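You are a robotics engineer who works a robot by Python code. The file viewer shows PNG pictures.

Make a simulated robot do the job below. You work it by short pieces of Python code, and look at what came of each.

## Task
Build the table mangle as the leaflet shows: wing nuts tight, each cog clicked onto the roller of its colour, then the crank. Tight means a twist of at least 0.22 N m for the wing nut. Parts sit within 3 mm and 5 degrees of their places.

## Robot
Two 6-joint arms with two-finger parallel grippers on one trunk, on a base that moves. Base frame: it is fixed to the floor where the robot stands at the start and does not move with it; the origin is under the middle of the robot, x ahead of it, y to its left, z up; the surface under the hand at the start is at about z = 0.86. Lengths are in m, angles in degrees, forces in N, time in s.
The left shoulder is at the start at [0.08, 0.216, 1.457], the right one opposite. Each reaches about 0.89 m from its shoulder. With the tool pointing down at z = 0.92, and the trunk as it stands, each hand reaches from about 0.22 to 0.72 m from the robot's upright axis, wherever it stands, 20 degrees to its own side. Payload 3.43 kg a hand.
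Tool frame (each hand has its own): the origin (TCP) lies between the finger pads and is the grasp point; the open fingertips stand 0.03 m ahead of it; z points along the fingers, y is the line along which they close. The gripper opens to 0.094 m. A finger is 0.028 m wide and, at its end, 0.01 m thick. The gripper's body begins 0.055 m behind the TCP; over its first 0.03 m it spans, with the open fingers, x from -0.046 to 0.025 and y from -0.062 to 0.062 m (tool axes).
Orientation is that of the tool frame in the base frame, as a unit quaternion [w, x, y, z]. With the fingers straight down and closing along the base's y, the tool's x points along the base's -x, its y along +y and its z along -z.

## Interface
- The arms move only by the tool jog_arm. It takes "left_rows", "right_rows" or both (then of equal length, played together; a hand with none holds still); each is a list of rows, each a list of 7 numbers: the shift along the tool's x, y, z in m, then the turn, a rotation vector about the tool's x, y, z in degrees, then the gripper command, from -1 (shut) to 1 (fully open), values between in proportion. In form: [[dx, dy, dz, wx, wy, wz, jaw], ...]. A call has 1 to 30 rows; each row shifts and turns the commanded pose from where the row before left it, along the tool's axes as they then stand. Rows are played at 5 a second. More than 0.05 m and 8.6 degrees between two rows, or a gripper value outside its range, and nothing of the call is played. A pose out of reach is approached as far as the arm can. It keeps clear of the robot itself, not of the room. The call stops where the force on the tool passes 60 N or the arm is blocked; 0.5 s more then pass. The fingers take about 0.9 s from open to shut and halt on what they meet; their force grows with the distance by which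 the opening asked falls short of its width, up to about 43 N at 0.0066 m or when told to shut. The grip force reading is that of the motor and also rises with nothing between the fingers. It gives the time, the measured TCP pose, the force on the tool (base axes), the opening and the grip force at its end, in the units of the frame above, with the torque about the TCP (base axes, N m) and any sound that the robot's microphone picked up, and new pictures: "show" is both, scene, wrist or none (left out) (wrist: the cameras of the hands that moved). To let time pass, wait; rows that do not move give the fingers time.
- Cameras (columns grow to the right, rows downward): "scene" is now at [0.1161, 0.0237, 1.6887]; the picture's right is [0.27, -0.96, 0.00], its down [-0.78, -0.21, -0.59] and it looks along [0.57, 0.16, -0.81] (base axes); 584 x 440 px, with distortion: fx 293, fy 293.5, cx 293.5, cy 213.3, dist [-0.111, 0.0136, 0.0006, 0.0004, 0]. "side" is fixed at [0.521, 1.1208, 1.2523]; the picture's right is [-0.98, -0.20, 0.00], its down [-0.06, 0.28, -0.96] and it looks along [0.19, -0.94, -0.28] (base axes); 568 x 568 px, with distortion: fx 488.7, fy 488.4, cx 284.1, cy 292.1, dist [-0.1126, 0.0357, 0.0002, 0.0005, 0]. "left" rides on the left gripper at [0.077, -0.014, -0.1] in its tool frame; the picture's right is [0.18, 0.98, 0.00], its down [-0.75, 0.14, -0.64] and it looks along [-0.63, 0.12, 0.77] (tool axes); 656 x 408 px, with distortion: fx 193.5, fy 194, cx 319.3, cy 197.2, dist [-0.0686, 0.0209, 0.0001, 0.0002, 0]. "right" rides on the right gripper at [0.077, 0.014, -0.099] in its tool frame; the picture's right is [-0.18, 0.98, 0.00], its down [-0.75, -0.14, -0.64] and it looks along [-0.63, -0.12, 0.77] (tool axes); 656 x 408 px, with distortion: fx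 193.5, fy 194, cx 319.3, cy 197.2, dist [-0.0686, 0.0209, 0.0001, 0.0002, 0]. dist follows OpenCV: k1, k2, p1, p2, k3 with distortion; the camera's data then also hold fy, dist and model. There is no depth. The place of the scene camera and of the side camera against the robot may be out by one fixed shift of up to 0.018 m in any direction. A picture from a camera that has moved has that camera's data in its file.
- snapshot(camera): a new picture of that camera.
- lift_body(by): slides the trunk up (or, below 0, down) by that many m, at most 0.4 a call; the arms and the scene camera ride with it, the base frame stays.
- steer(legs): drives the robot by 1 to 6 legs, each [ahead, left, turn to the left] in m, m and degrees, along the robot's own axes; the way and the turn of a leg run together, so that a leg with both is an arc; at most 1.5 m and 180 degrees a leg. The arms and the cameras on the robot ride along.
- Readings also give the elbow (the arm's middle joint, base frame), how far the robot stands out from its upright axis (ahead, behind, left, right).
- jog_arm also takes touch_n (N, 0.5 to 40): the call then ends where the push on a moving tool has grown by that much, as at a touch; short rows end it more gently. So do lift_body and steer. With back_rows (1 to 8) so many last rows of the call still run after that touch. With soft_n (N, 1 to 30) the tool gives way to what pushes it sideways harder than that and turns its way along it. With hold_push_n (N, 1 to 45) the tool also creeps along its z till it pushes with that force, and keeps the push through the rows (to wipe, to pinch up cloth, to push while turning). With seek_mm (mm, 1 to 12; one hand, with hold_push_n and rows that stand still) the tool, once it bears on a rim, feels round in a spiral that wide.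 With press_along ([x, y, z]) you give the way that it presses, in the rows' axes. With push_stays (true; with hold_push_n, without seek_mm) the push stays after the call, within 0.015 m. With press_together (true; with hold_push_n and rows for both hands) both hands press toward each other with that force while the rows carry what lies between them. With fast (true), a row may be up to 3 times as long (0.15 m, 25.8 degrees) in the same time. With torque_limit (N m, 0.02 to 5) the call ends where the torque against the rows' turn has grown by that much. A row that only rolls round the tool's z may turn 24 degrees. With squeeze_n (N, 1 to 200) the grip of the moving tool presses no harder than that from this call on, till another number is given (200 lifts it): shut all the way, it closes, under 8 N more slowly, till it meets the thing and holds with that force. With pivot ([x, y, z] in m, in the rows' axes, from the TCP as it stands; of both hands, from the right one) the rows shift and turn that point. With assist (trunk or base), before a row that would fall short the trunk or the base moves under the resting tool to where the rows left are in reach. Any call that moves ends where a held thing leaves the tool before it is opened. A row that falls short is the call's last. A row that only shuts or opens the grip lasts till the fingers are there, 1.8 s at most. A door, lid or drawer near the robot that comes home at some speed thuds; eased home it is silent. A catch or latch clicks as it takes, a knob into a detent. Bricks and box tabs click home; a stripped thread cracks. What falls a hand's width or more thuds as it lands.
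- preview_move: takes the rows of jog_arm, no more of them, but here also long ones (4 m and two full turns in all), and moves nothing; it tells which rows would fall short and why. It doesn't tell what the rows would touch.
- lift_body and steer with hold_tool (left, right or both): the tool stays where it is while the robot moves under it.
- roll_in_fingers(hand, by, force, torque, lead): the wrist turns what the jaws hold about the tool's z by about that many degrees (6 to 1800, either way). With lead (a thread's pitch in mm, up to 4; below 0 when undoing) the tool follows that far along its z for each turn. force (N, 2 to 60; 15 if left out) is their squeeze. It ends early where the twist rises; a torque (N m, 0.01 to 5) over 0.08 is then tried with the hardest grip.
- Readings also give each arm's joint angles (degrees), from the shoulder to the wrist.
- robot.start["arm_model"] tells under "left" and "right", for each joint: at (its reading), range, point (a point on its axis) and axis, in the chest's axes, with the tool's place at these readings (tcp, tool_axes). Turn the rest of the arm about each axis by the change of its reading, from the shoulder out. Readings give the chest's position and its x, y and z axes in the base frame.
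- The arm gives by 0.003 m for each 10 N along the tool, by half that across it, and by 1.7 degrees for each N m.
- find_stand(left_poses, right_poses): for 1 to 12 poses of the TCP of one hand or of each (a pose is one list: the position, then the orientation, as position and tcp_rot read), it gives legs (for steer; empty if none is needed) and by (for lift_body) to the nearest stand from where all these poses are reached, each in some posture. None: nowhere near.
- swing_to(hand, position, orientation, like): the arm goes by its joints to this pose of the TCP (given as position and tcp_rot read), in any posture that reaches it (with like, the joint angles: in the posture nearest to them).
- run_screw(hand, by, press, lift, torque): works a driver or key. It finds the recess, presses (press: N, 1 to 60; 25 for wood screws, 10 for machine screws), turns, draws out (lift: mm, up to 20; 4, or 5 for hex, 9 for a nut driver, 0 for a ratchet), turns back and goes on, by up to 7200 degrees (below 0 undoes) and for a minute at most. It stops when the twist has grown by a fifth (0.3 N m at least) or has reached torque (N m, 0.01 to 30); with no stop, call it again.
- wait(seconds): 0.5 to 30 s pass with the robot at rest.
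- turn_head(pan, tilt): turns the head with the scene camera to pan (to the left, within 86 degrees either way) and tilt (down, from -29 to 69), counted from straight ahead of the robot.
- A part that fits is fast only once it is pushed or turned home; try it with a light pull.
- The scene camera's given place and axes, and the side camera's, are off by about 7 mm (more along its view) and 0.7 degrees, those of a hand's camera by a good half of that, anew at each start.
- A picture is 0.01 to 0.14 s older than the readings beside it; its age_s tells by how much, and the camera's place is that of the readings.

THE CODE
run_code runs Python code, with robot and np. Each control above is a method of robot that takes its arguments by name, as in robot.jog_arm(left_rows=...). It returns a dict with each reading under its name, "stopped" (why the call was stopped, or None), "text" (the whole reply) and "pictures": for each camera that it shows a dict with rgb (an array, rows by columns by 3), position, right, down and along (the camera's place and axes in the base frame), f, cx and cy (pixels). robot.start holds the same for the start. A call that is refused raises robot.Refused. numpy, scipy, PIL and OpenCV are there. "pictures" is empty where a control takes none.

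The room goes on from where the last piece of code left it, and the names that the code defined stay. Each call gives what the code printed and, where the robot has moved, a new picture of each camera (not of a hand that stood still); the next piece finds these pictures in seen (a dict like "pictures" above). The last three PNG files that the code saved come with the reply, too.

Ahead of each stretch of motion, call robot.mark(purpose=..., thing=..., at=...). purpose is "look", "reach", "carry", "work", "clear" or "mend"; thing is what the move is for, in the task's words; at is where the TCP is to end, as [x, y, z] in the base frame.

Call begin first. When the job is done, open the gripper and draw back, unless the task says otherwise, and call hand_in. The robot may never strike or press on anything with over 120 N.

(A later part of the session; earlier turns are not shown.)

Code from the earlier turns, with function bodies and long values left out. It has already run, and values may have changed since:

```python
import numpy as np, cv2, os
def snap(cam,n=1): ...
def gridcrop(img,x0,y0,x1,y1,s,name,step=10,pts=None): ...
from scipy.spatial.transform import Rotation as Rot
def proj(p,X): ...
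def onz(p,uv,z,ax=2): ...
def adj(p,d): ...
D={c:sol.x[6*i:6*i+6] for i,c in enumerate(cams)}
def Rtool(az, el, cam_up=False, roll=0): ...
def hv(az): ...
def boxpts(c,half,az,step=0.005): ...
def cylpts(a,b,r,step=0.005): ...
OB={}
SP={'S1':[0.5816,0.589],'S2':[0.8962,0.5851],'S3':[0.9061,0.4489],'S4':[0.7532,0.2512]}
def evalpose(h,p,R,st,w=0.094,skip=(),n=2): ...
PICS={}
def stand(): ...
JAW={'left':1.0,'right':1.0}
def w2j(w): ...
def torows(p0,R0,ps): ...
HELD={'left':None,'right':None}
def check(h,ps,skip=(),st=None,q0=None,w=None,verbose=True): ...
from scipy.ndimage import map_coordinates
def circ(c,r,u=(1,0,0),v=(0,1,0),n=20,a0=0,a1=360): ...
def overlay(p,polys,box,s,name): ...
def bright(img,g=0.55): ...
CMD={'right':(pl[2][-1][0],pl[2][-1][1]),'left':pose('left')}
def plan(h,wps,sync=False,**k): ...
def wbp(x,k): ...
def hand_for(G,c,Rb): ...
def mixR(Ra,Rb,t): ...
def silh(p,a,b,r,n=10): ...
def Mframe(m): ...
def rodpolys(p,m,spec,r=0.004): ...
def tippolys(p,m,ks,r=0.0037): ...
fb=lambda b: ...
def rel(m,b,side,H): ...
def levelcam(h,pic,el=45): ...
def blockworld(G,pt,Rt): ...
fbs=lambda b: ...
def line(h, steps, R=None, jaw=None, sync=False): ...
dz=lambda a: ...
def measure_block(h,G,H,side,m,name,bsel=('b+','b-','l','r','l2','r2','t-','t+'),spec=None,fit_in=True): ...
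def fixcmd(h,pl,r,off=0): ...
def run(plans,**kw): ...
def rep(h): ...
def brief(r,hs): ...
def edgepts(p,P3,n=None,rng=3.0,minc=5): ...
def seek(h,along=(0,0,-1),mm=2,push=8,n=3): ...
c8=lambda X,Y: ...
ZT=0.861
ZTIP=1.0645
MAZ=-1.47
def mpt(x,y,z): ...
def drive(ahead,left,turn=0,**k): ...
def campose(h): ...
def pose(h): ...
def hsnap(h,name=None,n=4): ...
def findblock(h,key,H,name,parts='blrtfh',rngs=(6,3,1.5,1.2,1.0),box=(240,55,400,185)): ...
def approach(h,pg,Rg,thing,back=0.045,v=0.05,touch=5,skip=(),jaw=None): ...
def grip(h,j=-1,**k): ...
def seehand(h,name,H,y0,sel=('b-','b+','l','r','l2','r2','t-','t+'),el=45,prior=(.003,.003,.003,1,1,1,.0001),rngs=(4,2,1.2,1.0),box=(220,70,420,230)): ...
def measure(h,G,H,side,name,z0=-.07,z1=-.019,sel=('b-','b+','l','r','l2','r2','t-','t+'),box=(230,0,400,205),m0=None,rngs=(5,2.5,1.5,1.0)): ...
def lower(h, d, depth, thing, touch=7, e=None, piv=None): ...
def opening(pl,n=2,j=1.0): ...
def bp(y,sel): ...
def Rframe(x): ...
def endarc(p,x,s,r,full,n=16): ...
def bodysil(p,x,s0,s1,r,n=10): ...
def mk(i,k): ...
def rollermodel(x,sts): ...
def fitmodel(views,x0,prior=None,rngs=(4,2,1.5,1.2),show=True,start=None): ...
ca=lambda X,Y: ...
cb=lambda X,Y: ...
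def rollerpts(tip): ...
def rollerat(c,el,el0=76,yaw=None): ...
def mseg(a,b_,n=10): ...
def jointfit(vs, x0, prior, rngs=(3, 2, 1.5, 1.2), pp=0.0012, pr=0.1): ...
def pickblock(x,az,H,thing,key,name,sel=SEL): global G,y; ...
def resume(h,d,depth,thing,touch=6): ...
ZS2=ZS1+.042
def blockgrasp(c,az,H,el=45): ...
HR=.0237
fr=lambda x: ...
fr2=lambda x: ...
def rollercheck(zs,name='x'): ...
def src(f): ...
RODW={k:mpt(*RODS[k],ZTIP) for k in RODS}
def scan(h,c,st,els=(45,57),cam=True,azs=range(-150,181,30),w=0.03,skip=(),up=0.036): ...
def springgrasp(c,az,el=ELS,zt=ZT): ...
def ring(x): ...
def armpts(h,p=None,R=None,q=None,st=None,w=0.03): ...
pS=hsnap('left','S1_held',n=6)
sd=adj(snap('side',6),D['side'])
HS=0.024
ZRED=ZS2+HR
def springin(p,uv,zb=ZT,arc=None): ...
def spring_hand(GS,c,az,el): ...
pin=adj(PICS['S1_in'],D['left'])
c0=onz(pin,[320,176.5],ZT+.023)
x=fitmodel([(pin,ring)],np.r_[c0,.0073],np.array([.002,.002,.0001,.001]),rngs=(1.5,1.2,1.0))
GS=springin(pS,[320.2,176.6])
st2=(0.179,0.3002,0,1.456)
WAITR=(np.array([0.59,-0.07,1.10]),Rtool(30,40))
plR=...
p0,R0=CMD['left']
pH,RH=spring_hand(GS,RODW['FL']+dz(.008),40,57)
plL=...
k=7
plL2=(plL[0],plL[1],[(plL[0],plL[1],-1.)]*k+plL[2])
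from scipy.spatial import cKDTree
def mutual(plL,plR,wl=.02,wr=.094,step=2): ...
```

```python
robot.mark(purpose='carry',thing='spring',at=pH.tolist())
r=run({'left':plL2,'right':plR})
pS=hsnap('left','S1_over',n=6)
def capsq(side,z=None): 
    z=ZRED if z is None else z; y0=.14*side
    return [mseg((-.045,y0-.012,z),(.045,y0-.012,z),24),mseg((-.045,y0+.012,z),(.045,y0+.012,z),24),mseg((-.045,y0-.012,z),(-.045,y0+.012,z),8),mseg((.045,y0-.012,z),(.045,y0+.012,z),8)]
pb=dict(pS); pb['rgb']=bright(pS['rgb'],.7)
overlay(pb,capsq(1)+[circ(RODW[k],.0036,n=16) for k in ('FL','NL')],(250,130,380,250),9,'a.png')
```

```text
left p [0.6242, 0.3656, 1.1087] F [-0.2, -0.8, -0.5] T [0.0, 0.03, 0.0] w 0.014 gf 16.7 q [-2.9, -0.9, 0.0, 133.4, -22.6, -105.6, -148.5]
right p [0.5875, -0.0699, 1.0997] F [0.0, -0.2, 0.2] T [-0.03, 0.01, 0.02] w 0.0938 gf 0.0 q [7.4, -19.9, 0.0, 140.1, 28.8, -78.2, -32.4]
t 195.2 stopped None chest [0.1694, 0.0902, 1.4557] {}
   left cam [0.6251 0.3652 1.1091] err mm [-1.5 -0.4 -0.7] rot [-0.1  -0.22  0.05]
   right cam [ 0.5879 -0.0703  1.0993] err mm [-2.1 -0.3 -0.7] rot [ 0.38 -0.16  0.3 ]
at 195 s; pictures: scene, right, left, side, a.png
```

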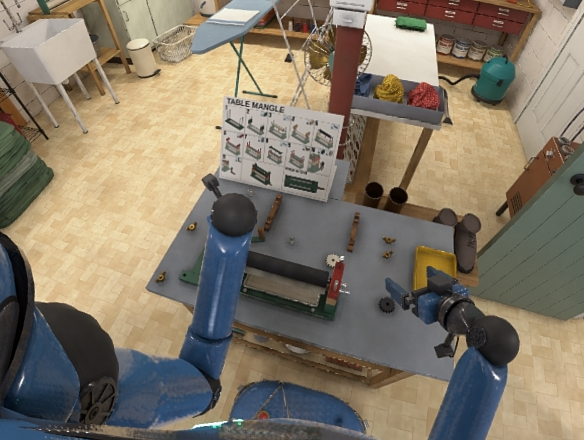

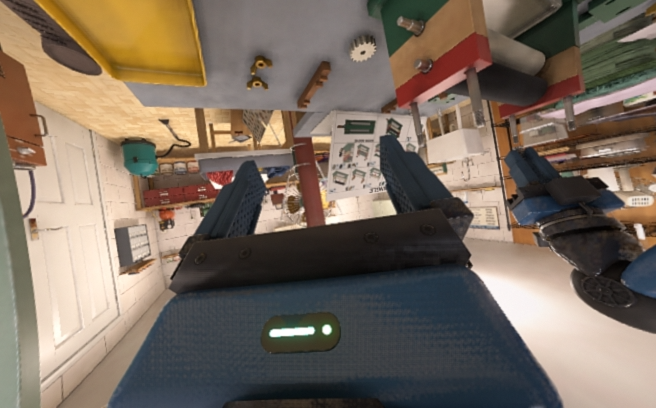

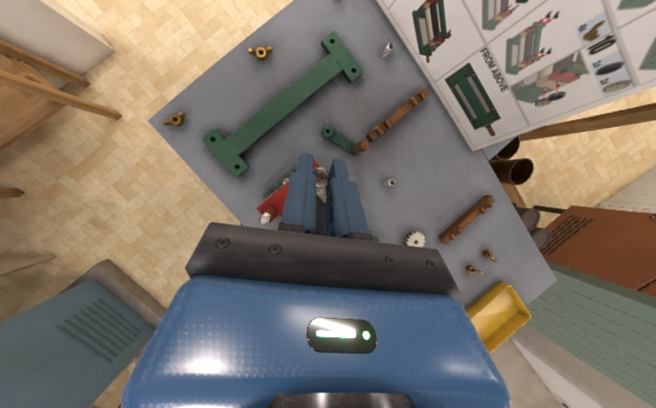

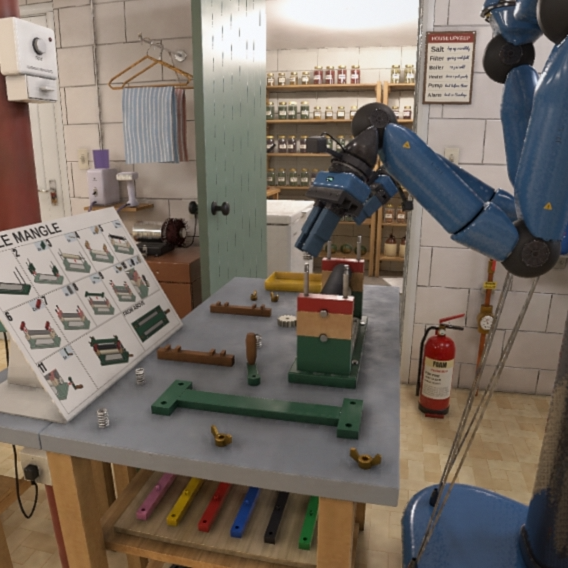

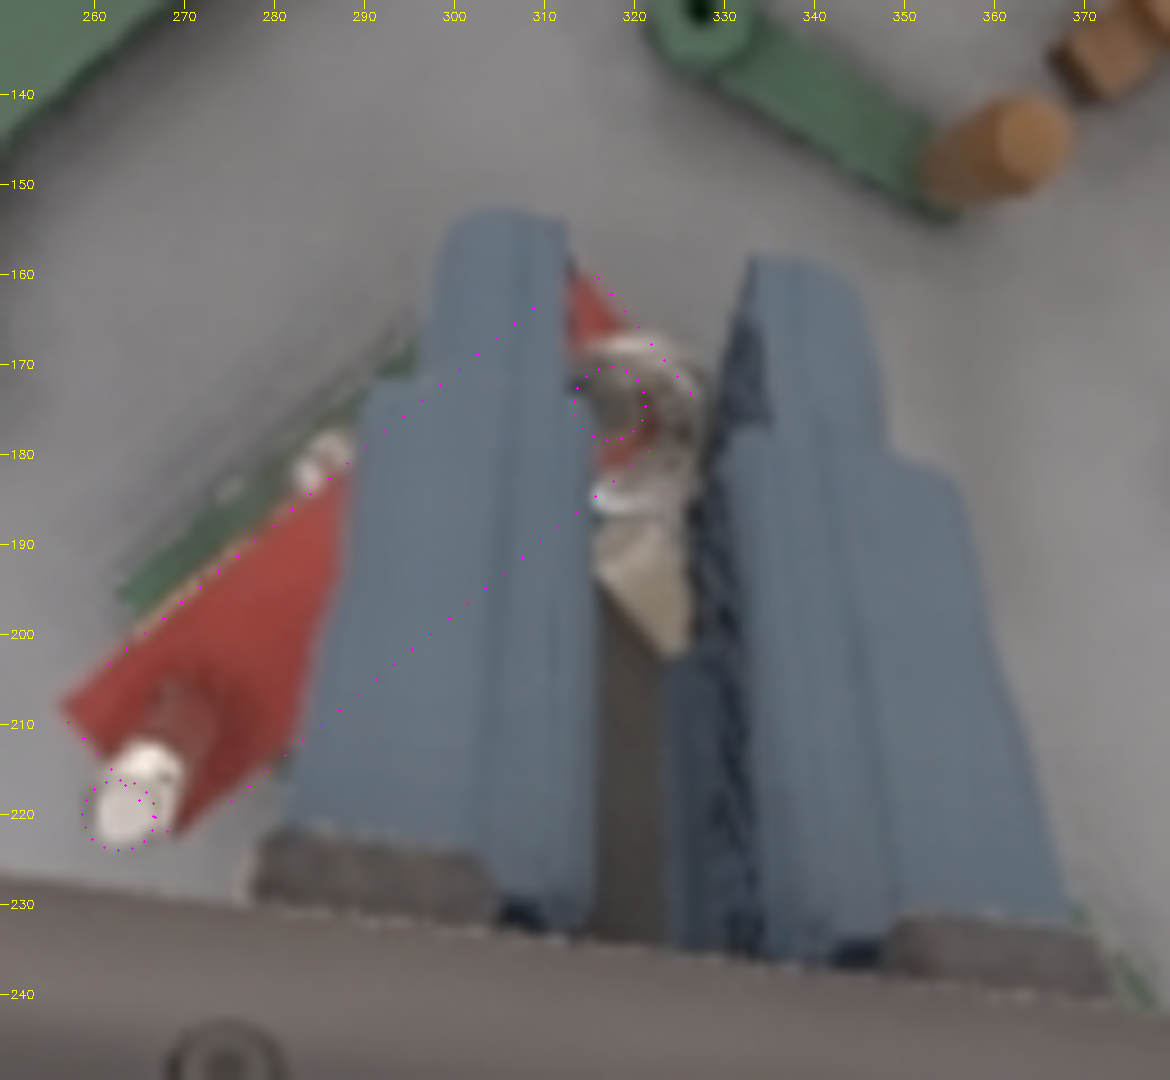

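```python
from matplotlib.path import Path as MPath
```

```text
Traceback (most recent call last):
  File "code105", line 1, in <module>
    from matplotlib.path import Path as MPath
ModuleNotFoundError: No module named 'matplotlib'
at 195 s; pictures: none, as the robot has not moved
```

```python
FMASK=np.zeros((408,656),np.uint8)
cv2.fillPoly(FMASK,[np.array([(297,151),(314,151),(316,165),(331,163),(332,155),(347,156),(352,178),(358,181),(370,230),(376,238),(445,245),(460,292),(520,408),(120,408),(187,270),(208,220),(275,227),(280,215),(288,171),(294,169)],np.int32)],1)
FMASK=cv2.dilate(FMASK,np.ones((3,3),np.uint8))
def visible(p,polys,mask):
    out=[]
    for P in polys:
        u=np.round(proj(p,P)).astype(int); ok=(u[:,0]>3)&(u[:,0]<652)&(u[:,1]>3)&(u[:,1]<404); ok[ok]=mask[u[ok,1],u[ok,0]]==0
        idx=np.where(ok)[0]
        for g in np.split(idx,np.where(np.diff(idx)>1)[0]+1):
            if len(g)>=3: out.append(P[g])
    return out
def springmeasure(key,name,box=(250,130,390,250)):
    p=hsnap('left',name,n=6); side=1 if key[1]=='L' else -1; other={'N':'F','F':'N'}[key[0]]+key[1]
    v=RODW[other]-p['position']; a=np.degrees(np.arctan2(v[1],v[0]))
    base=visible(p,capsq(side)+[circ(RODW[other],.0035,n=14,a0=a-90,a1=a+90)],FMASK)
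    f=lambda x:[P+[x[0],x[1],0] for P in base]
    x=fitmodel([(p,f)],np.zeros(2),np.array([.002,.002]),rngs=(2.5,1.5,1.0))
    pt,Rt=pose('left'); b=pt+Rt@GS[0]; rod=RODW[key]+[x[0],x[1],0]; d=b-rod
    pb=dict(p); pb['rgb']=bright(p['rgb'],.7); overlay(pb,f(x)+[circ(rod,.0035,n=12),circ(b+Rt@GS[1]*(HS-.001),.0072,n=16)],box,8,'a.png')
    print('spring bottom - rod tip mm',(d*1000).round(2),'tilt',np.degrees(Rt@GS[1])[:2].round(2)); return d
d=springmeasure('FL','S1_over')
sd=adj(snap('side',8),D['side']); gridcrop(bright(sd['rgb'],.8),285,225,345,300,14,'b.png',step=5,pts=proj(sd,[RODW['FL'],RODW['NL'],RODW['FL']+d]))
```

```text
fit [0.0012 0.    ] n 33 med res px 0.31 sd [0.0001 0.0001]
spring bottom - rod tip mm [-2.58 -0.48  7.31] tilt [-0.22  0.1 ]
at 195 s; pictures: a.png, b.png
```

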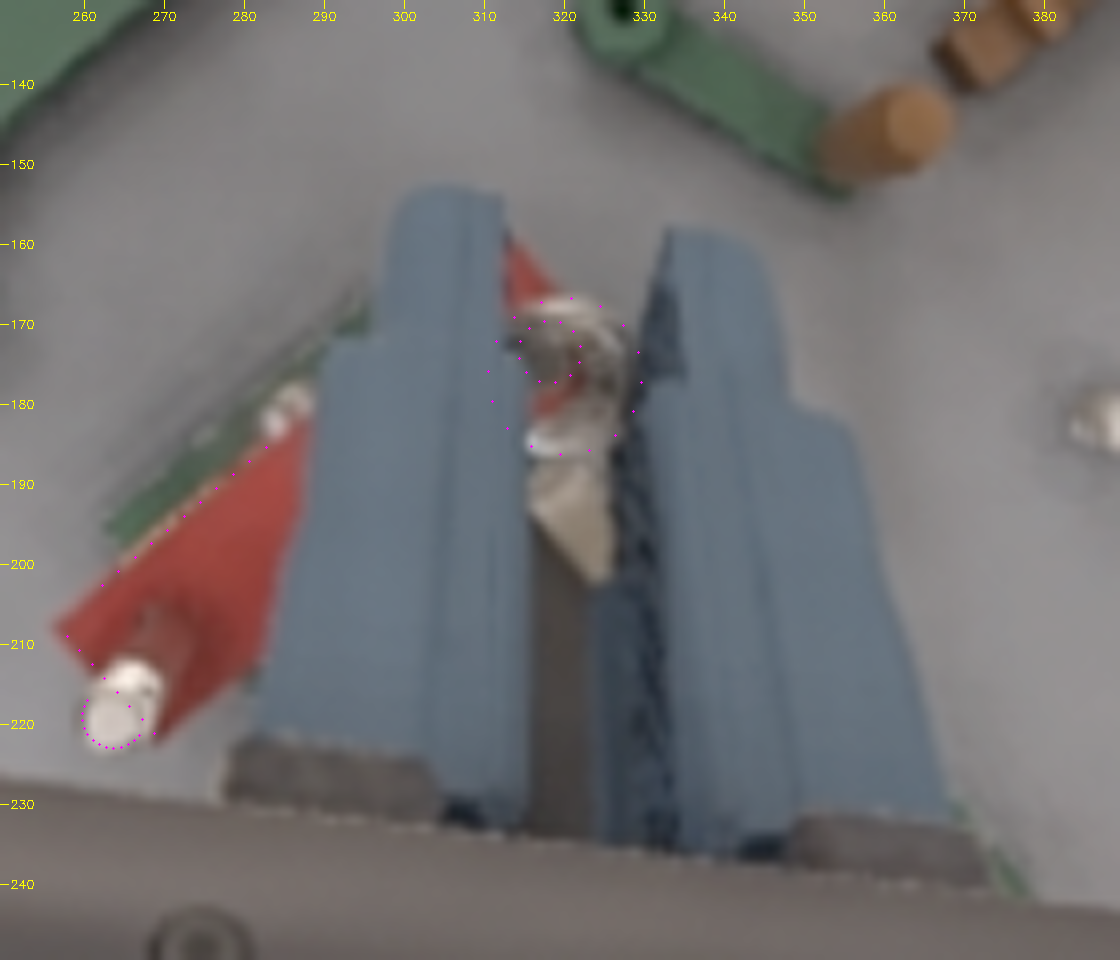

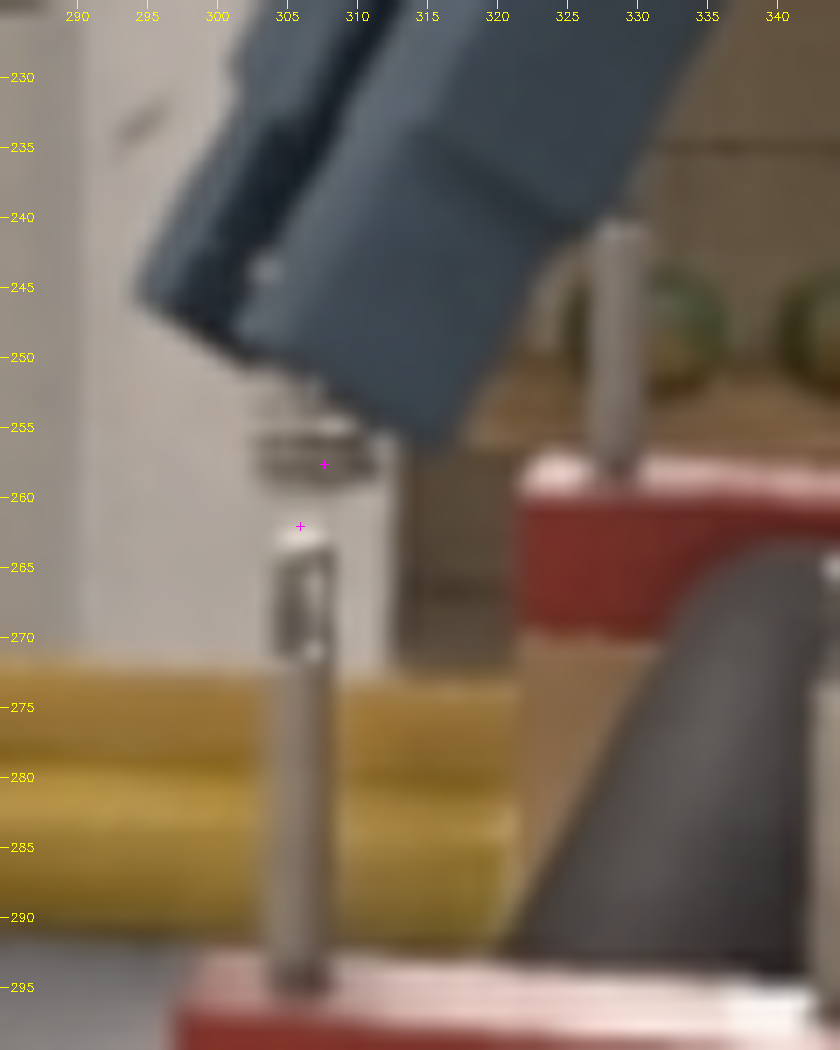

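```python
r=lower('left',np.array([-.0016,-.0004,.0073]),ZTIP-ZRED,'spring',touch=4)
pS=hsnap('left','S1_seat',n=4); gridcrop(bright(pS['rgb'],.7),250,130,390,250,8,'a.png')
sd=adj(snap('side',8),D['side']); gridcrop(bright(sd['rgb'],.8),285,245,355,310,14,'b.png',step=5)
```

```text
left p [0.6268, 0.3652, 1.0487] F [0.4, -0.3, 0.0] T [0.02, -0.02, 0.02] w 0.014 gf 17.1 q [-2.7, -5.9, 0.0, 126.3, -21.7, -94.4, -144.0]
t 200.0 stopped stopped in row 18 (left hand): the force on the tool changed by as much as was asked; the commanded pose now lies on the row's line, as far along as the tool got chest [0.1692, 0.0902, 1.4557] {}
   left cam [0.6268 0.3653 1.0494] err mm [-1.5 -0.6  0. ] rot [-0.11 -0.18  0.06]
below tips mm 52.4 of 54.699999999999974
at 200 s; pictures: scene, left, side, a.png, b.png
```

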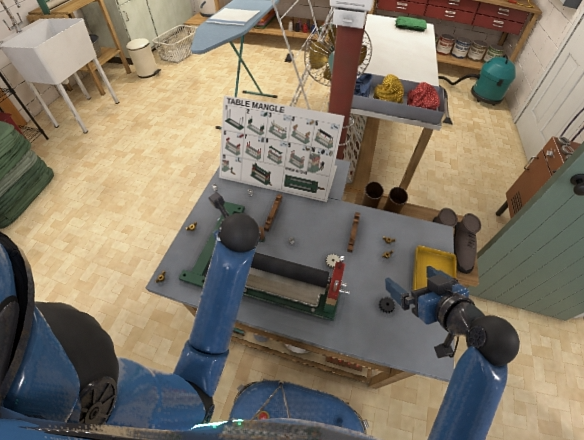

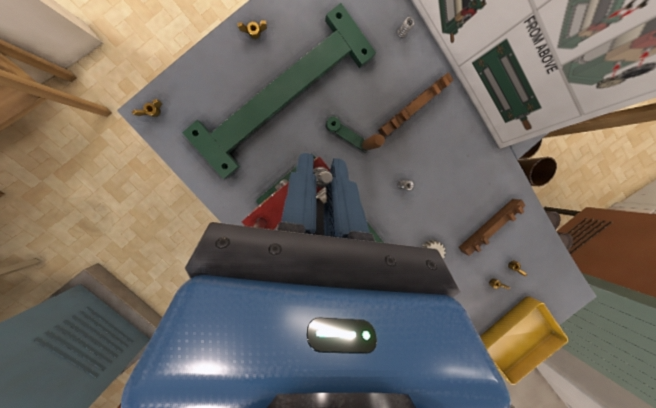

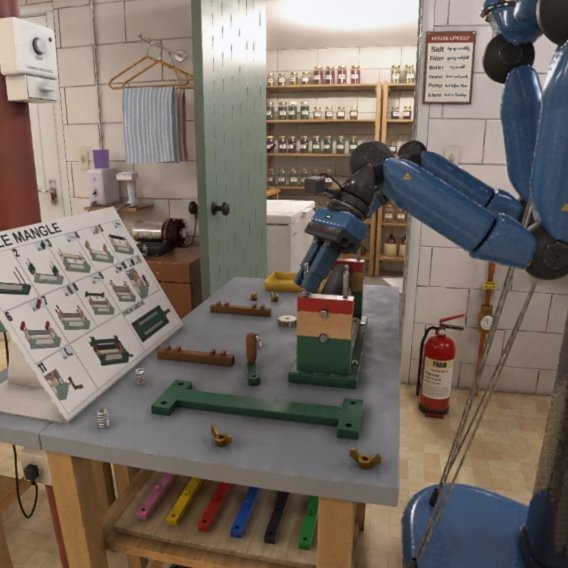

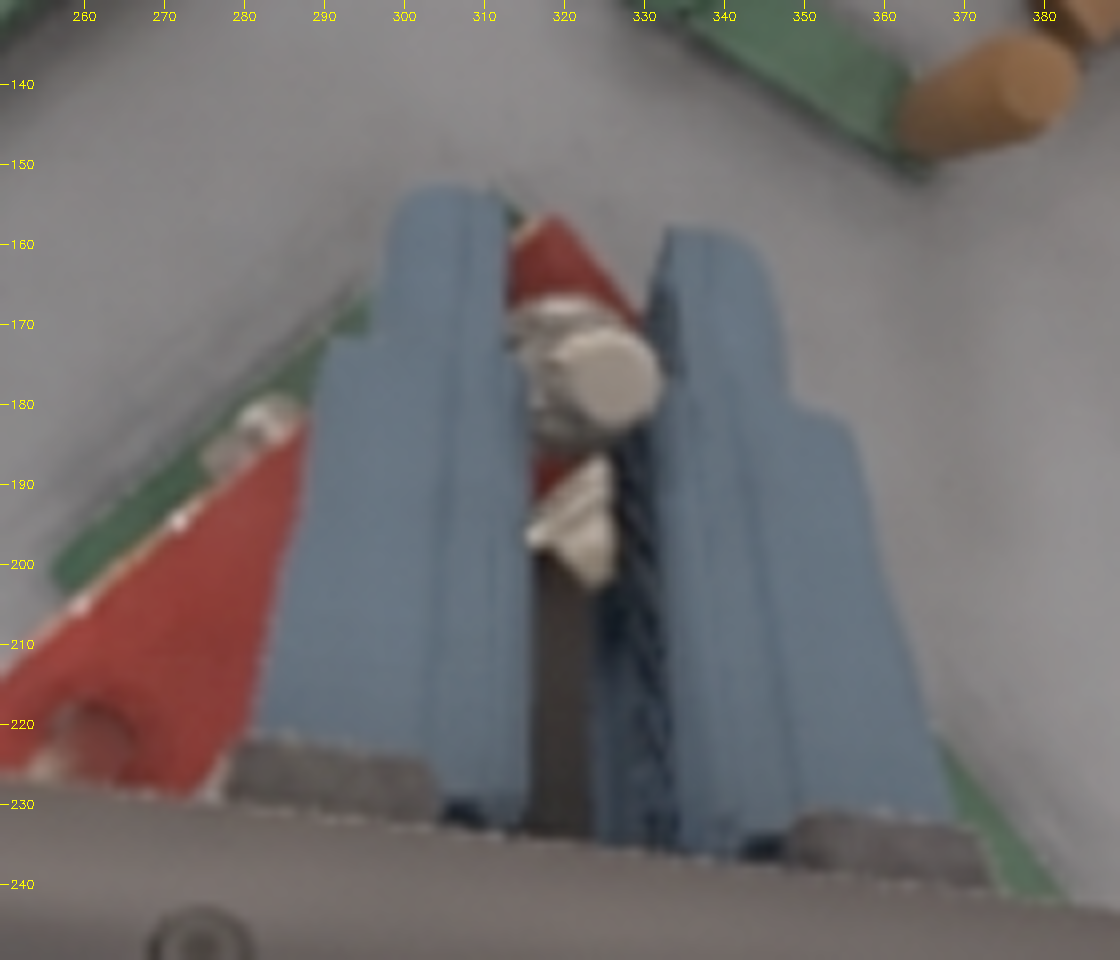

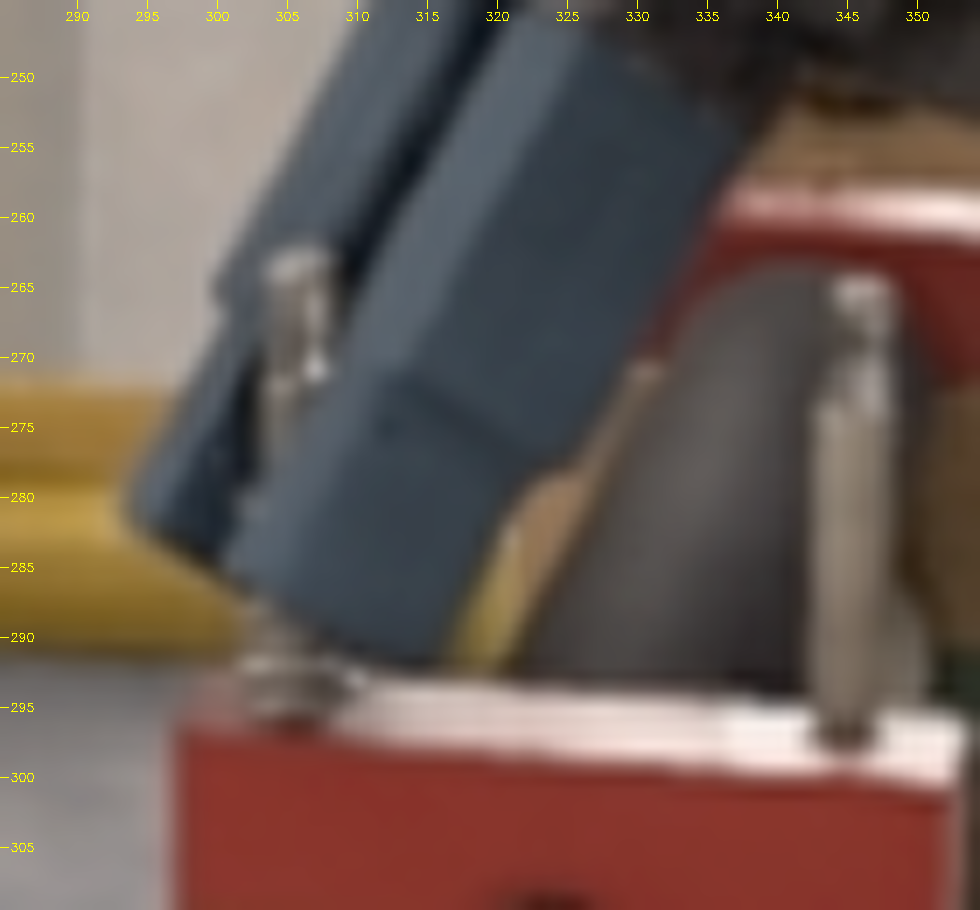

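```python
HELD['left']=None; OB['spFL']=cylpts(mpt(.032,.14,ZRED),mpt(.032,.14,ZRED+HS),.007,.004)
pS=adj(PICS['S1_seat'],D['left']); gridcrop(pS['rgb'],390,170,425,200,20,'a.png',step=5,pts=proj(pS,[np.r_[SP['S4'],ZT+.023],np.r_[SP['S4'],ZT]]))
for el in (60,65,70):
    for az in (20,35,50,65,80):
        pg,Rg=springgrasp(np.array(SP['S4']),az,el); print(el,az,evalpose('left',pg,Rg,stand(),w=.032,skip=('S4','table'),n=2))
for el in (60,65,70):
  for k in ('NR','FR'):
    for az in (-35,-20):
        pg,Rg=springgrasp(RODW[k],az,el,zt=ZTIP+.008); print(k,el,az,evalpose('left',pg,Rg,st2,w=.014,skip=('rod'+k,'table'),n=1),evalpose('left',pg-dz(.0627),Rg,st2,w=.024,skip=('rod'+k,'table','R_R'),n=1))
```

```text
60 20 ([-13, 8, 0, 83, -17, -67, -144], 28, [(12, 'box', 'BROLL'), (18, 'fore', 'BROLL')])
60 35 ([-16, 12, 0, 79, -24, -73, -125], 42, [(15, 'box', 'BROLL'), (19, 'fore', 'BROLL')])
60 50 ([-18, 16, 0, 73, -28, -78, -109], 37, [(21, 'fore', 'BROLL'), (27, 'box', 'BROLL')])
60 65 ([-19, 22, 0, 65, -30, -84, -93], 31, [(25, 'fore', 'rodFR'), (26, 'fore', 'BROLL')])
60 80 ([-19, 28, 0, 55, -30, -88, -79], 27, [(27, 'fore', 'rodFR'), (36, 'fore', 'BROLL')])
65 20 ([-12, 11, 0, 82, -14, -72, -146], 26, [(20, 'box', 'BROLL'), (25, 'fore', 'BROLL')])
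65 35 ([-14, 14, 0, 78, -19, -76, -128], 39, [(23, 'box', 'BROLL'), (26, 'fore', 'BROLL')])
65 50 ([-16, 17, 0, 73, -23, -80, -112], 35, [(28, 'fore', 'BROLL'), (33, 'box', 'BROLL')])
65 65 ([-17, 22, 0, 66, -25, -85, -97], 30, [(32, 'fore', 'BROLL'), (42, 'fore', 'rodFR')])
65 80 ([-17, 27, 0, 58, -25, -88, -82], 27, [(40, 'fore', 'BROLL'), (43, 'fore', 'rodFR')])
70 20 ([-11, 14, 0, 79, -10, -76, -148], 24, [(30, 'fore', 'BROLL'), (31, 'box', 'BROLL')])
70 35 ([-12, 16, 0, 76, -15, -79, -131], 36, [(31, 'fore', 'BROLL'), (32, 'box', 'BROLL')])
70 50 ([-14, 19, 0, 72, -18, -82, -115], 33, [(33, 'fore', 'BROLL'), (40, 'box', 'BROLL')])
70 65 ([-15, 22, 0, 67, -20, -85, -99], 30, [(37, 'fore', 'BROLL'), (53, 'rail', 'BROLL')])
70 80 ([-15, 26, 0, 61, -20, -88, -84], 27, [(43, 'fore', 'BROLL'), (57, 'f-b', 'base')])
NR 60 -35 ([-59, 17, 0, 111, -12, -100, -161], 11, [(46, 'f-', 'rodFR')]) ([-59, 13, 0, 105, -12, -90, -159], 13, [(17, 'f-', 'BROLL')])
NR 60 -20 ([-62, 19, 0, 108, -20, -103, -146], 12, [(49, 'f-', 'rodFR')]) ([-62, 15, 0, 101, -20, -93, -143], 22, [(20, 'f-', 'BROLL')])
FR 60 -35 ([-52, 22, 0, 103, -9, -96, -166], 6, [(46, 'f+', 'rodNR')]) ([-52, 18, 0, 97, -8, -86, -164], 8, [(10, 'f+b', 'rodNR')])
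FR 60 -20 ([-55, 24, 0, 100, -17, -99, -151], 16, [(49, 'f+', 'rodNR')]) ([-55, 20, 0, 94, -17, -89, -148], 24, [(14, 'box', 'rodNR')])
NR 65 -35 ([-58, 20, 0, 108, -10, -105, -161], 10, [(44, 'f-', 'rodFR')]) ([-58, 16, 0, 102, -10, -95, -160], 12, [(17, 'f-', 'BROLL')])
NR 65 -20 ([-61, 22, 0, 105, -17, -107, -147], 8, [(47, 'f-', 'rodFR')]) ([-61, 18, 0, 99, -16, -97, -144], 18, [(19, 'f-', 'BROLL')])
FR 65 -35 ([-51, 25, 0, 100, -7, -101, -166], 6, [(46, 'f+', 'rodNR')]) ([-51, 21, 0, 94, -7, -91, -165], 7, [(15, 'f+b', 'rodNR')])
FR 65 -20 ([-54, 27, 0, 97, -14, -103, -151], 12, [(50, 'f+', 'rodNR')]) ([-54, 23, 0, 91, -14, -93, -149], 22, [(16, 'box', 'rodNR')])
NR 70 -35 ([-57, 23, 0, 105, -8, -109, -162], 6, [(42, 'f-', 'rodFR')]) ([-57, 19, 0, 99, -7, -99, -160], 12, [(16, 'f-', 'BROLL')])
NR 70 -20 ([-59, 24, 0, 103, -13, -111, -147], 4, [(45, 'f-', 'rodFR')]) ([-59, 20, 0, 97, -13, -101, -145], 14, [(18, 'f-', 'BROLL')])
FR 70 -35 ([-51, 28, 0, 96, -6, -105, -166], 6, [(46, 'f+', 'rodNR')]) ([-51, 25, 0, 90, -5, -95, -166], 6, [(20, 'f+b', 'rodNR')])
FR 70 -20 ([-53, 30, 0, 94, -11, -106, -152], 9, [(50, 'f+', 'rodNR')]) ([-53, 26, 0, 88, -11, -97, -150], 18, [(19, 'box', 'rodNR')])
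at 200 s; pictures: a.png
```

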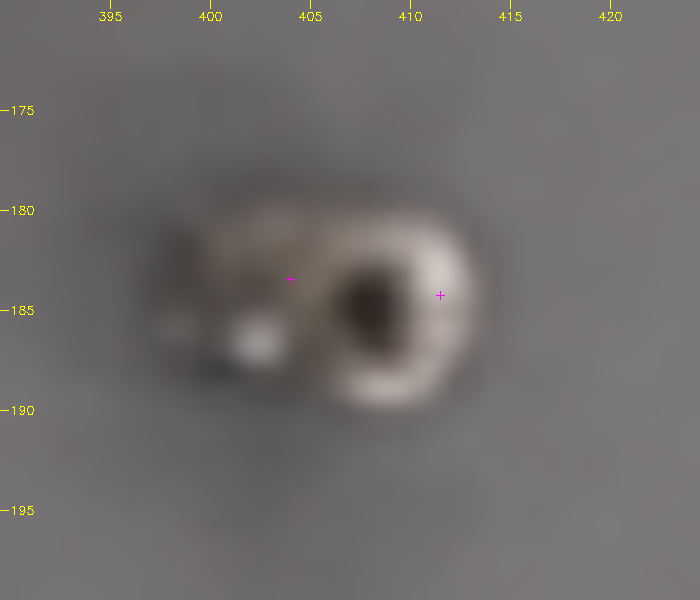

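```python
ZT0=ZT; ZTS=0.8595
SP['S4']=onz(pS,[408.5,185.0],ZTS+.023)[:2].tolist(); print(SP['S4'])
def springpre(key,az,el):
    pg,Rg=springgrasp(np.array(SP[key]),az,el); return pg-0.012*hv(az)+dz(.045),Rg
pre,Rg=springpre('S4',45,63)
p0,R0=CMD['left']; j24=w2j(.024); JAW['left']=j24
plL=opening(plan('left',[(p0+dz(.06)+[0.004,0,0],R0,j24,0.11),([0.715,0.31,1.09],Rtool(42,60,cam_up=True),w2j(.032)),(pre+dz(.05),Rg),(pre,Rg,None,0.1)]),n=2,j=j24); JAW['left']=-1.
check('left',plL[2][:5],skip=('spFL',)); check('left',plL[2][5:])
```

```text
[0.7490759759073817, 0.2530833309603565]
left rows 5 ikerr 0.0000 margin 15 maxdq 3 q [-2, -3, 0, 129, -22, -100, -147] [(6, 'f-', 'rodFL', 4), (7, 'f-', 'R_L', 0), (11, 'f-b', 'rodNL', 0)]
left rows 13 ikerr 0.0000 margin 9 maxdq 9 q [-18, 14, 0, 86, -24, -86, -119] [(1, 'f-', 'rodFL', 0), (26, 'box', 'BROLL', 12), (29, 'f-', 'spFL', 0), (33, 'f+', 'S4', 12), (37, 'f-b', 'rodNL', 0)]
at 200 s; pictures: none, as the robot has not moved
```

```python
JAW['left']=j24
plL=opening(plan('left',[(p0+dz(.075)+0.012*hv(40),R0,j24,0.11),([0.72,0.32,1.09],Rtool(42,60,cam_up=True),w2j(.032)),(pre+dz(.05),Rg),(pre,Rg,None,0.1)]),n=2,j=j24); JAW['left']=-1.
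check('left',plL[2][:5],skip=('spFL',)); check('left',plL[2][5:])
```

```text
left rows 5 ikerr 0.0000 margin 15 maxdq 3 q [-2, -3, 0, 129, -22, -100, -147] [(7, 'f-', 'R_L', 0), (7, 'f-b', 'rodFL', 2), (11, 'f-b', 'rodNL', 0)]
left rows 14 ikerr 0.0000 margin 8 maxdq 9 q [-18, 14, 0, 86, -24, -86, -119] [(8, 'f-', 'rodFL', 0), (26, 'box', 'BROLL', 13), (33, 'f+', 'S4', 13), (33, 'f-', 'spFL', 0), (40, 'box', 'WROLL', 13)]
at 200 s; pictures: none, as the robot has not moved
```

```python
robot.mark(purpose='reach',thing='second spring',at=pre.tolist())
r=run({'left':plL})
def findspring(key,name,rngs=(4,2,1.2,1.0)):
    p=hsnap('left',name,n=6); c=np.r_[SP[key],ZTS+.023]; u=proj(p,[c])[0]
    # the bright ring with the dark bore: best match near the guess
    g=p['rgb'].astype(float).mean(2); best=None
    for dx in np.arange(-.005,.0051,.0005):
        for dy in np.arange(-.005,.0051,.0005):
            o=c+[dx,dy,0]; f=lambda r_:map_coordinates(g,proj(p,circ(o,r_,n=20))[:,::-1].T,order=1).mean()
            s=f(.006)-0.5*f(.003)-0.5*f(.009)
            if best is None or s>best[0]: best=(s,o)
    x=fitmodel([(p,ring)],np.r_[best[1],.0072],np.array([.001,.001,.0001,.0002]),rngs=(1.2,1.0))
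    print('ring match',best[1].round(4),round(best[0]),'moved mm',((x[:2]-c[:2])*1000).round(1))
    u=np.round(proj(p,[x[:3]])[0]).astype(int); pb=dict(p); pb['rgb']=bright(p['rgb'],.8); overlay(pb,ring(x),(u[0]-35,u[1]-25,u[0]+35,u[1]+25),12,'a.png')
    return x[:2],p
c,pS=findspring('S4','S4_pre')
sd=adj(snap('side',8),D['side']); gridcrop(bright(sd['rgb'],.8),285,245,355,310,14,'b.png',step=5,pts=proj(sd,[mpt(.032,.14,ZRED),mpt(.032,.14,ZRED+.024)]))
```

```text
left p [0.7319, 0.2359, 0.9443] F [1.1, -0.8, 1.1] T [0.06, 0.0, -0.04] w 0.0321 gf 0.1 q [-18.0, 13.6, 0.0, 85.6, -23.9, -86.6, -118.5]
t 204.5 stopped None chest [0.1695, 0.0901, 1.4557] {}
   left cam [0.7325 0.2367 0.9445] err mm [-1.6 -1.5  0.5] rot [ 0.05  0.21 -0.1 ]
fit [0.7505 0.2508 0.8825 0.0071] n 28 med res px 0.18 sd [0.0001 0.0001 0.0001 0.0001]
ring match [0.7506 0.2511 0.8825] 72 moved mm [ 1.4 -2.3]
at 205 s; pictures: scene, left, side, a.png, b.png
```

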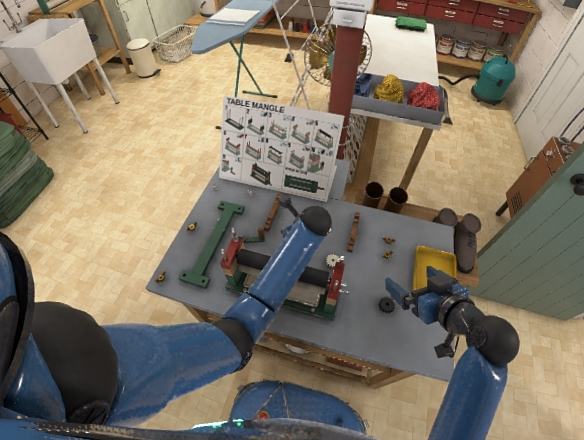

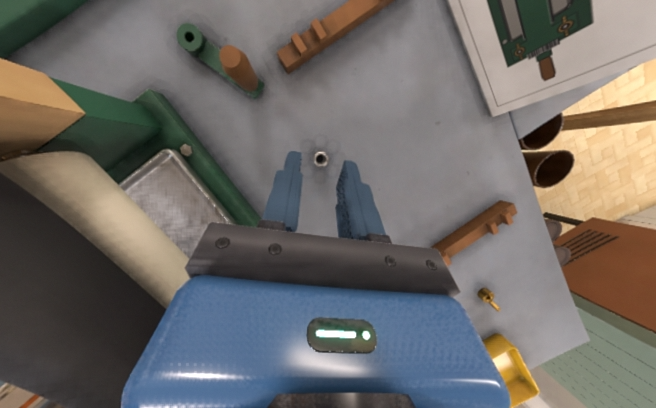

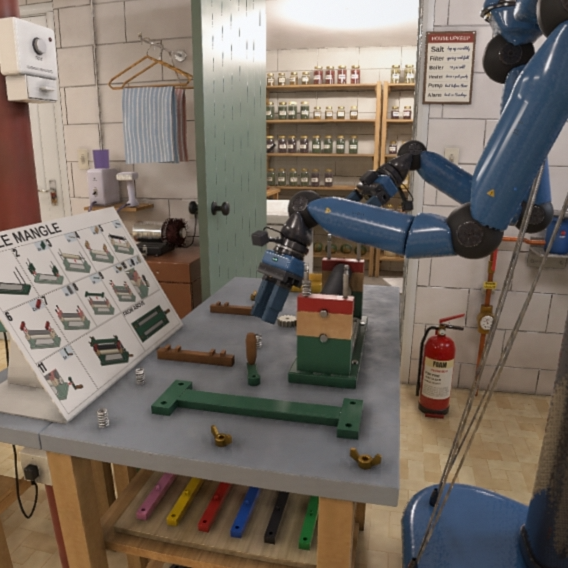

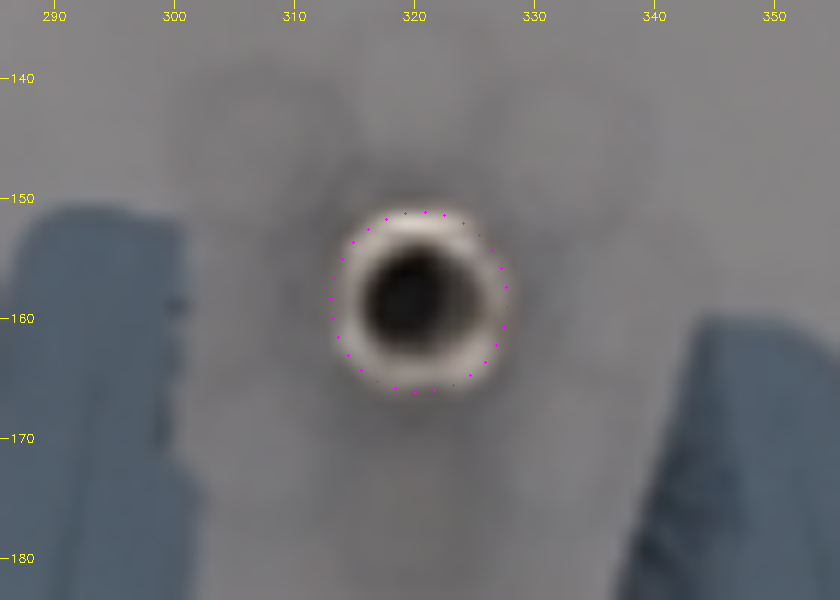

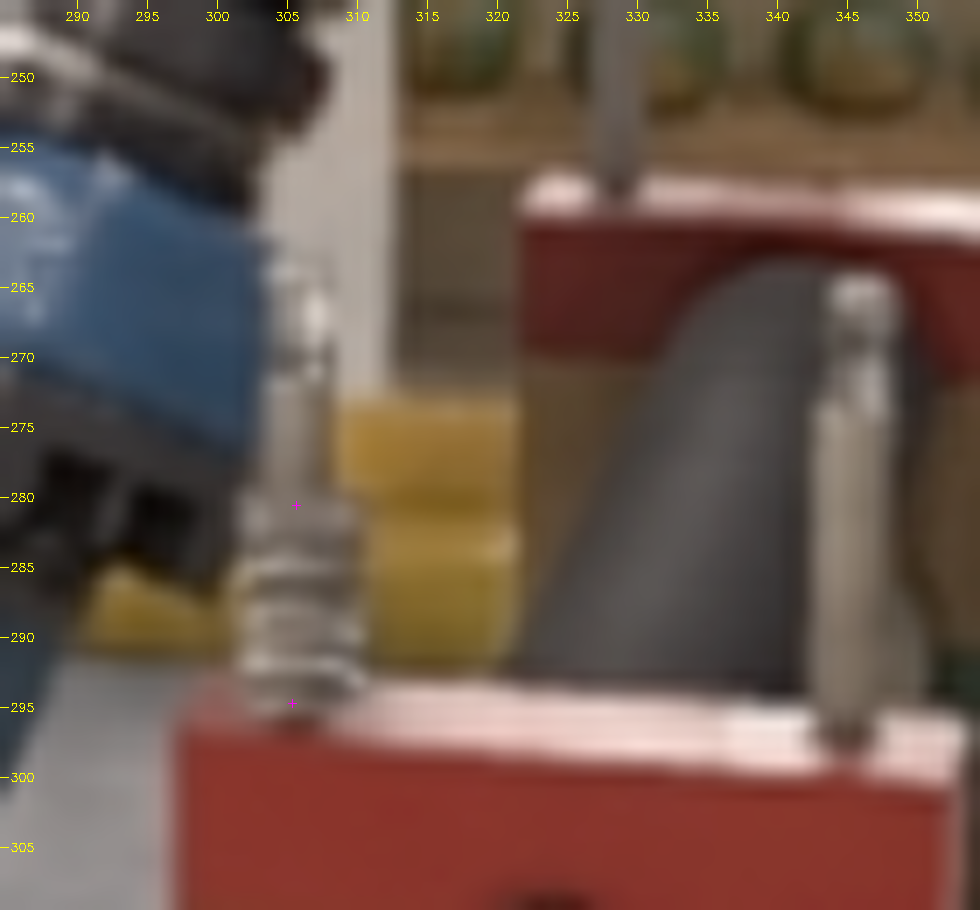

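```python
def springpick(key,c,az,el,thing):
    global GS
    SP[key]=list(c); pg,Rg=springgrasp(np.array(c),az,el)
    pl=plan('left',[(pg+dz(.02)-0.003*hv(az),Rg),(pg,Rg)],sync=True,v=0.07,blend=0.4); check('left',pl[2],skip=(key,))
    robot.mark(purpose='reach',thing=thing,at=pg.tolist()); r=run({'left':pl})
    c2,p=findspring(key,key+'_in'); pt,Rt=pose('left'); GS=(Rt.T@(np.r_[c2,ZTS]-pt),Rt.T@np.array([0,0,1.])); print('in hand',GS[0].round(4))
    if abs(GS[0][1])>0.003: print('off centre, not closed'); return False
    r=grip('left',squeeze_n=20); GS[0][1]=0.0002
    p=hsnap('left',key+'_held',n=6); pt,Rt=pose('left'); pb=dict(p); pb['rgb']=bright(p['rgb'],.7)
    overlay(pb,[circ(pt+Rt@(GS[0]+GS[1]*.023),.0072,n=20)],(290,150,350,210),14,'a.png')
    HELD['left']=cylpts(GS[0],GS[0]+HS*GS[1],.007,.003); OB.pop(key); return True
print(springpick('S4',c,45,63,'second spring'))
```

```text
left rows 6 ikerr 0.0000 margin 29 maxdq 3 q [-17, 15, 0, 76, -24, -78, -116] [(5, 'f+', 'table', 5), (23, 'box', 'BROLL', 4), (34, 'box', 'WROLL', 5), (47, 'fore', 'rodFR', 2)]
left p [0.743, 0.2437, 0.8985] F [-0.2, 0.3, -0.4] T [0.01, -0.03, -0.02] w 0.0321 gf 0.1 q [-16.9, 14.9, 0.0, 75.4, -24.4, -77.7, -115.8]
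t 206.1 stopped None chest [0.1694, 0.0902, 1.4557] {}
   left cam [0.7429 0.2441 0.8983] err mm [-1.2 -0.2 -0.8] rot [ 0.22 -0.18 -0.13]
fit [0.7498 0.2512 0.8825 0.0071] n 26 med res px 0.22 sd [0.0001 0.0001 0.0001 0.0001]
ring match [0.75   0.2513 0.8825] 55 moved mm [-0.7  0.4]
in hand [-0.009  -0.0001  0.039 ]
left p [0.7434, 0.2437, 0.8975] F [-0.5, 0.7, 1.3] T [0.05, 0.0, 0.0] w 0.0137 gf 16.8 q [-16.7, 15.0, 0.0, 75.4, -24.1, -77.5, -115.8]
t 207.9 stopped None chest [0.1692, 0.0902, 1.4557] {'left_mean force': [-0.32, 0.12, 0.15], 'right_mean force': [0.11, 0.04, 0.0]}
True
at 208 s; pictures: scene, left, side, a.png
```

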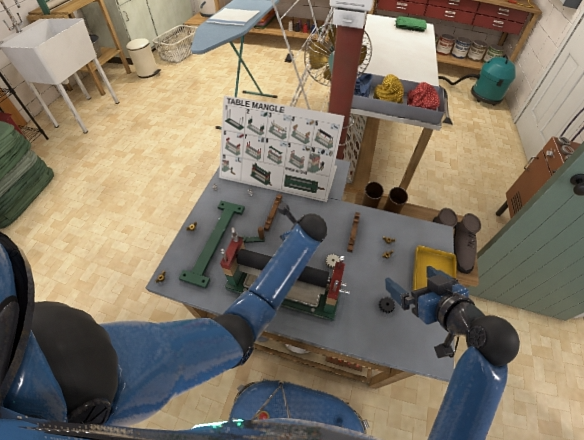

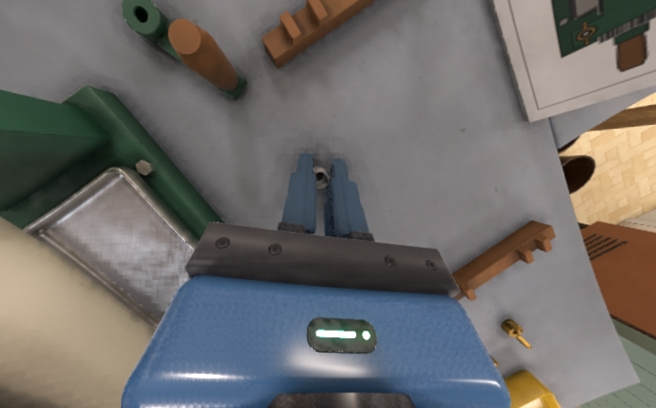

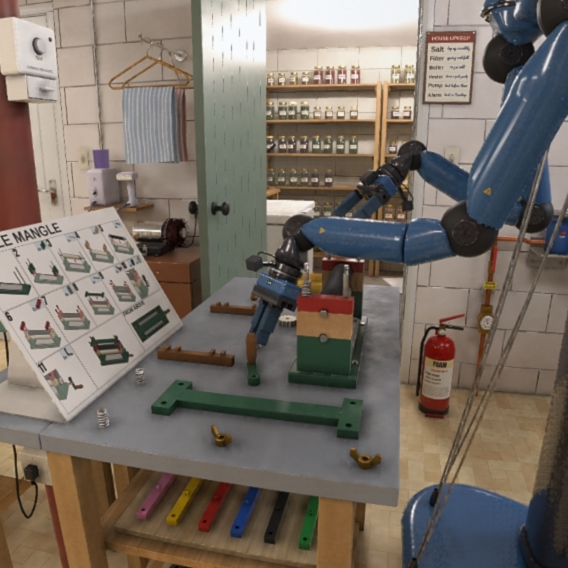

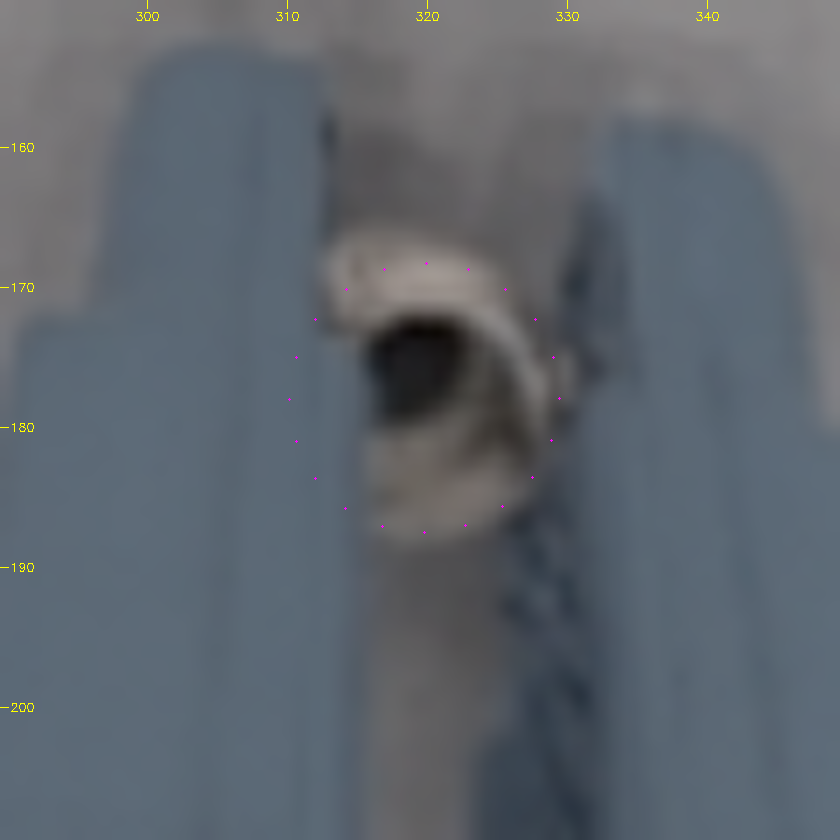

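```python
OB['arm']=armpts('right',w=.094)
for az in (-15,-10,-5,0,5):
    pH,RH=spring_hand(GS,RODW['FR']+dz(.008),az,63); print(az,evalpose('left',pH,RH,stand(),w=.014,skip=('rodFR',),n=2),evalpose('left',pH-dz(.0627),RH,stand(),w=.024,skip=('rodFR','R_R'),n=3))
p0,R0=CMD['left']; pH,RH=spring_hand(GS,RODW['FR']+dz(.008),-8,63)
plL=plan('left',[(p0+dz(.05)+[0.003,0,0],R0,None,0.12),([0.72,0.19,1.06],Rtool(20,63,cam_up=True)),(pH+[0.03,0.012,0.012],RH),(pH,RH,None,0.06)])
check('left',plL[2][1:],w=.014)
print(robot.preview_move(left_rows=torows(*plL))['text'][:500])
```

```text
-15 ([-33, 7, 0, 127, -9, -107, -166], 6, [(51, 'f+', 'rodNR'), (52, 'f+b', 'rodNR')]) ([-33, 1, 0, 120, -8, -96, -164], 8, [(15, 'box', 'rodNR'), (19, 'f-', 'BROLL'), (20, 'f+b', 'rodNR')])
-10 ([-35, 7, 0, 126, -12, -108, -161], 7, [(51, 'f+', 'rodNR'), (53, 'f+b', 'rodNR')]) ([-35, 2, 0, 120, -11, -97, -159], 13, [(15, 'box', 'rodNR'), (18, 'f-', 'BROLL'), (21, 'f+b', 'rodNR')])
-5 ([-36, 8, 0, 125, -15, -109, -157], 6, [(52, 'f+', 'rodNR'), (53, 'f-', 'rodNR')]) ([-36, 3, 0, 119, -14, -98, -154], 17, [(14, 'box', 'rodNR'), (17, 'f-', 'BROLL'), (22, 'rail', 'rodNR')])
0 ([-38, 9, 0, 124, -17, -110, -152], 5, [(52, 'f-', 'rodNR'), (53, 'f+', 'rodNR')]) ([-38, 3, 0, 118, -16, -99, -148], 16, [(14, 'box', 'rodNR'), (16, 'f-', 'BROLL'), (22, 'rail', 'rodNR')])
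5 ([-39, 10, 0, 123, -20, -111, -147], 4, [(52, 'f-', 'rodNR'), (52, 'rail', 'arm')]) ([-39, 4, 0, 117, -19, -100, -143], 15, [(14, 'box', 'rodNR'), (15, 'f-', 'BROLL'), (22, 'f-b', 'rodNR')])
left rows 15 ikerr 0.0000 margin 6 maxdq 6 q [-35, 8, 0, 126, -13, -109, -159] [(9, 'held', 'rodFR', 14), (21, 'f+', 'table', 0), (26, 'box', 'BROLL', 0), (40, 'box', 'WROLL', 0), (52, 'f+', 'rodNR', 14)]
every row is in reach
at 208 s; pictures: scene, side
```

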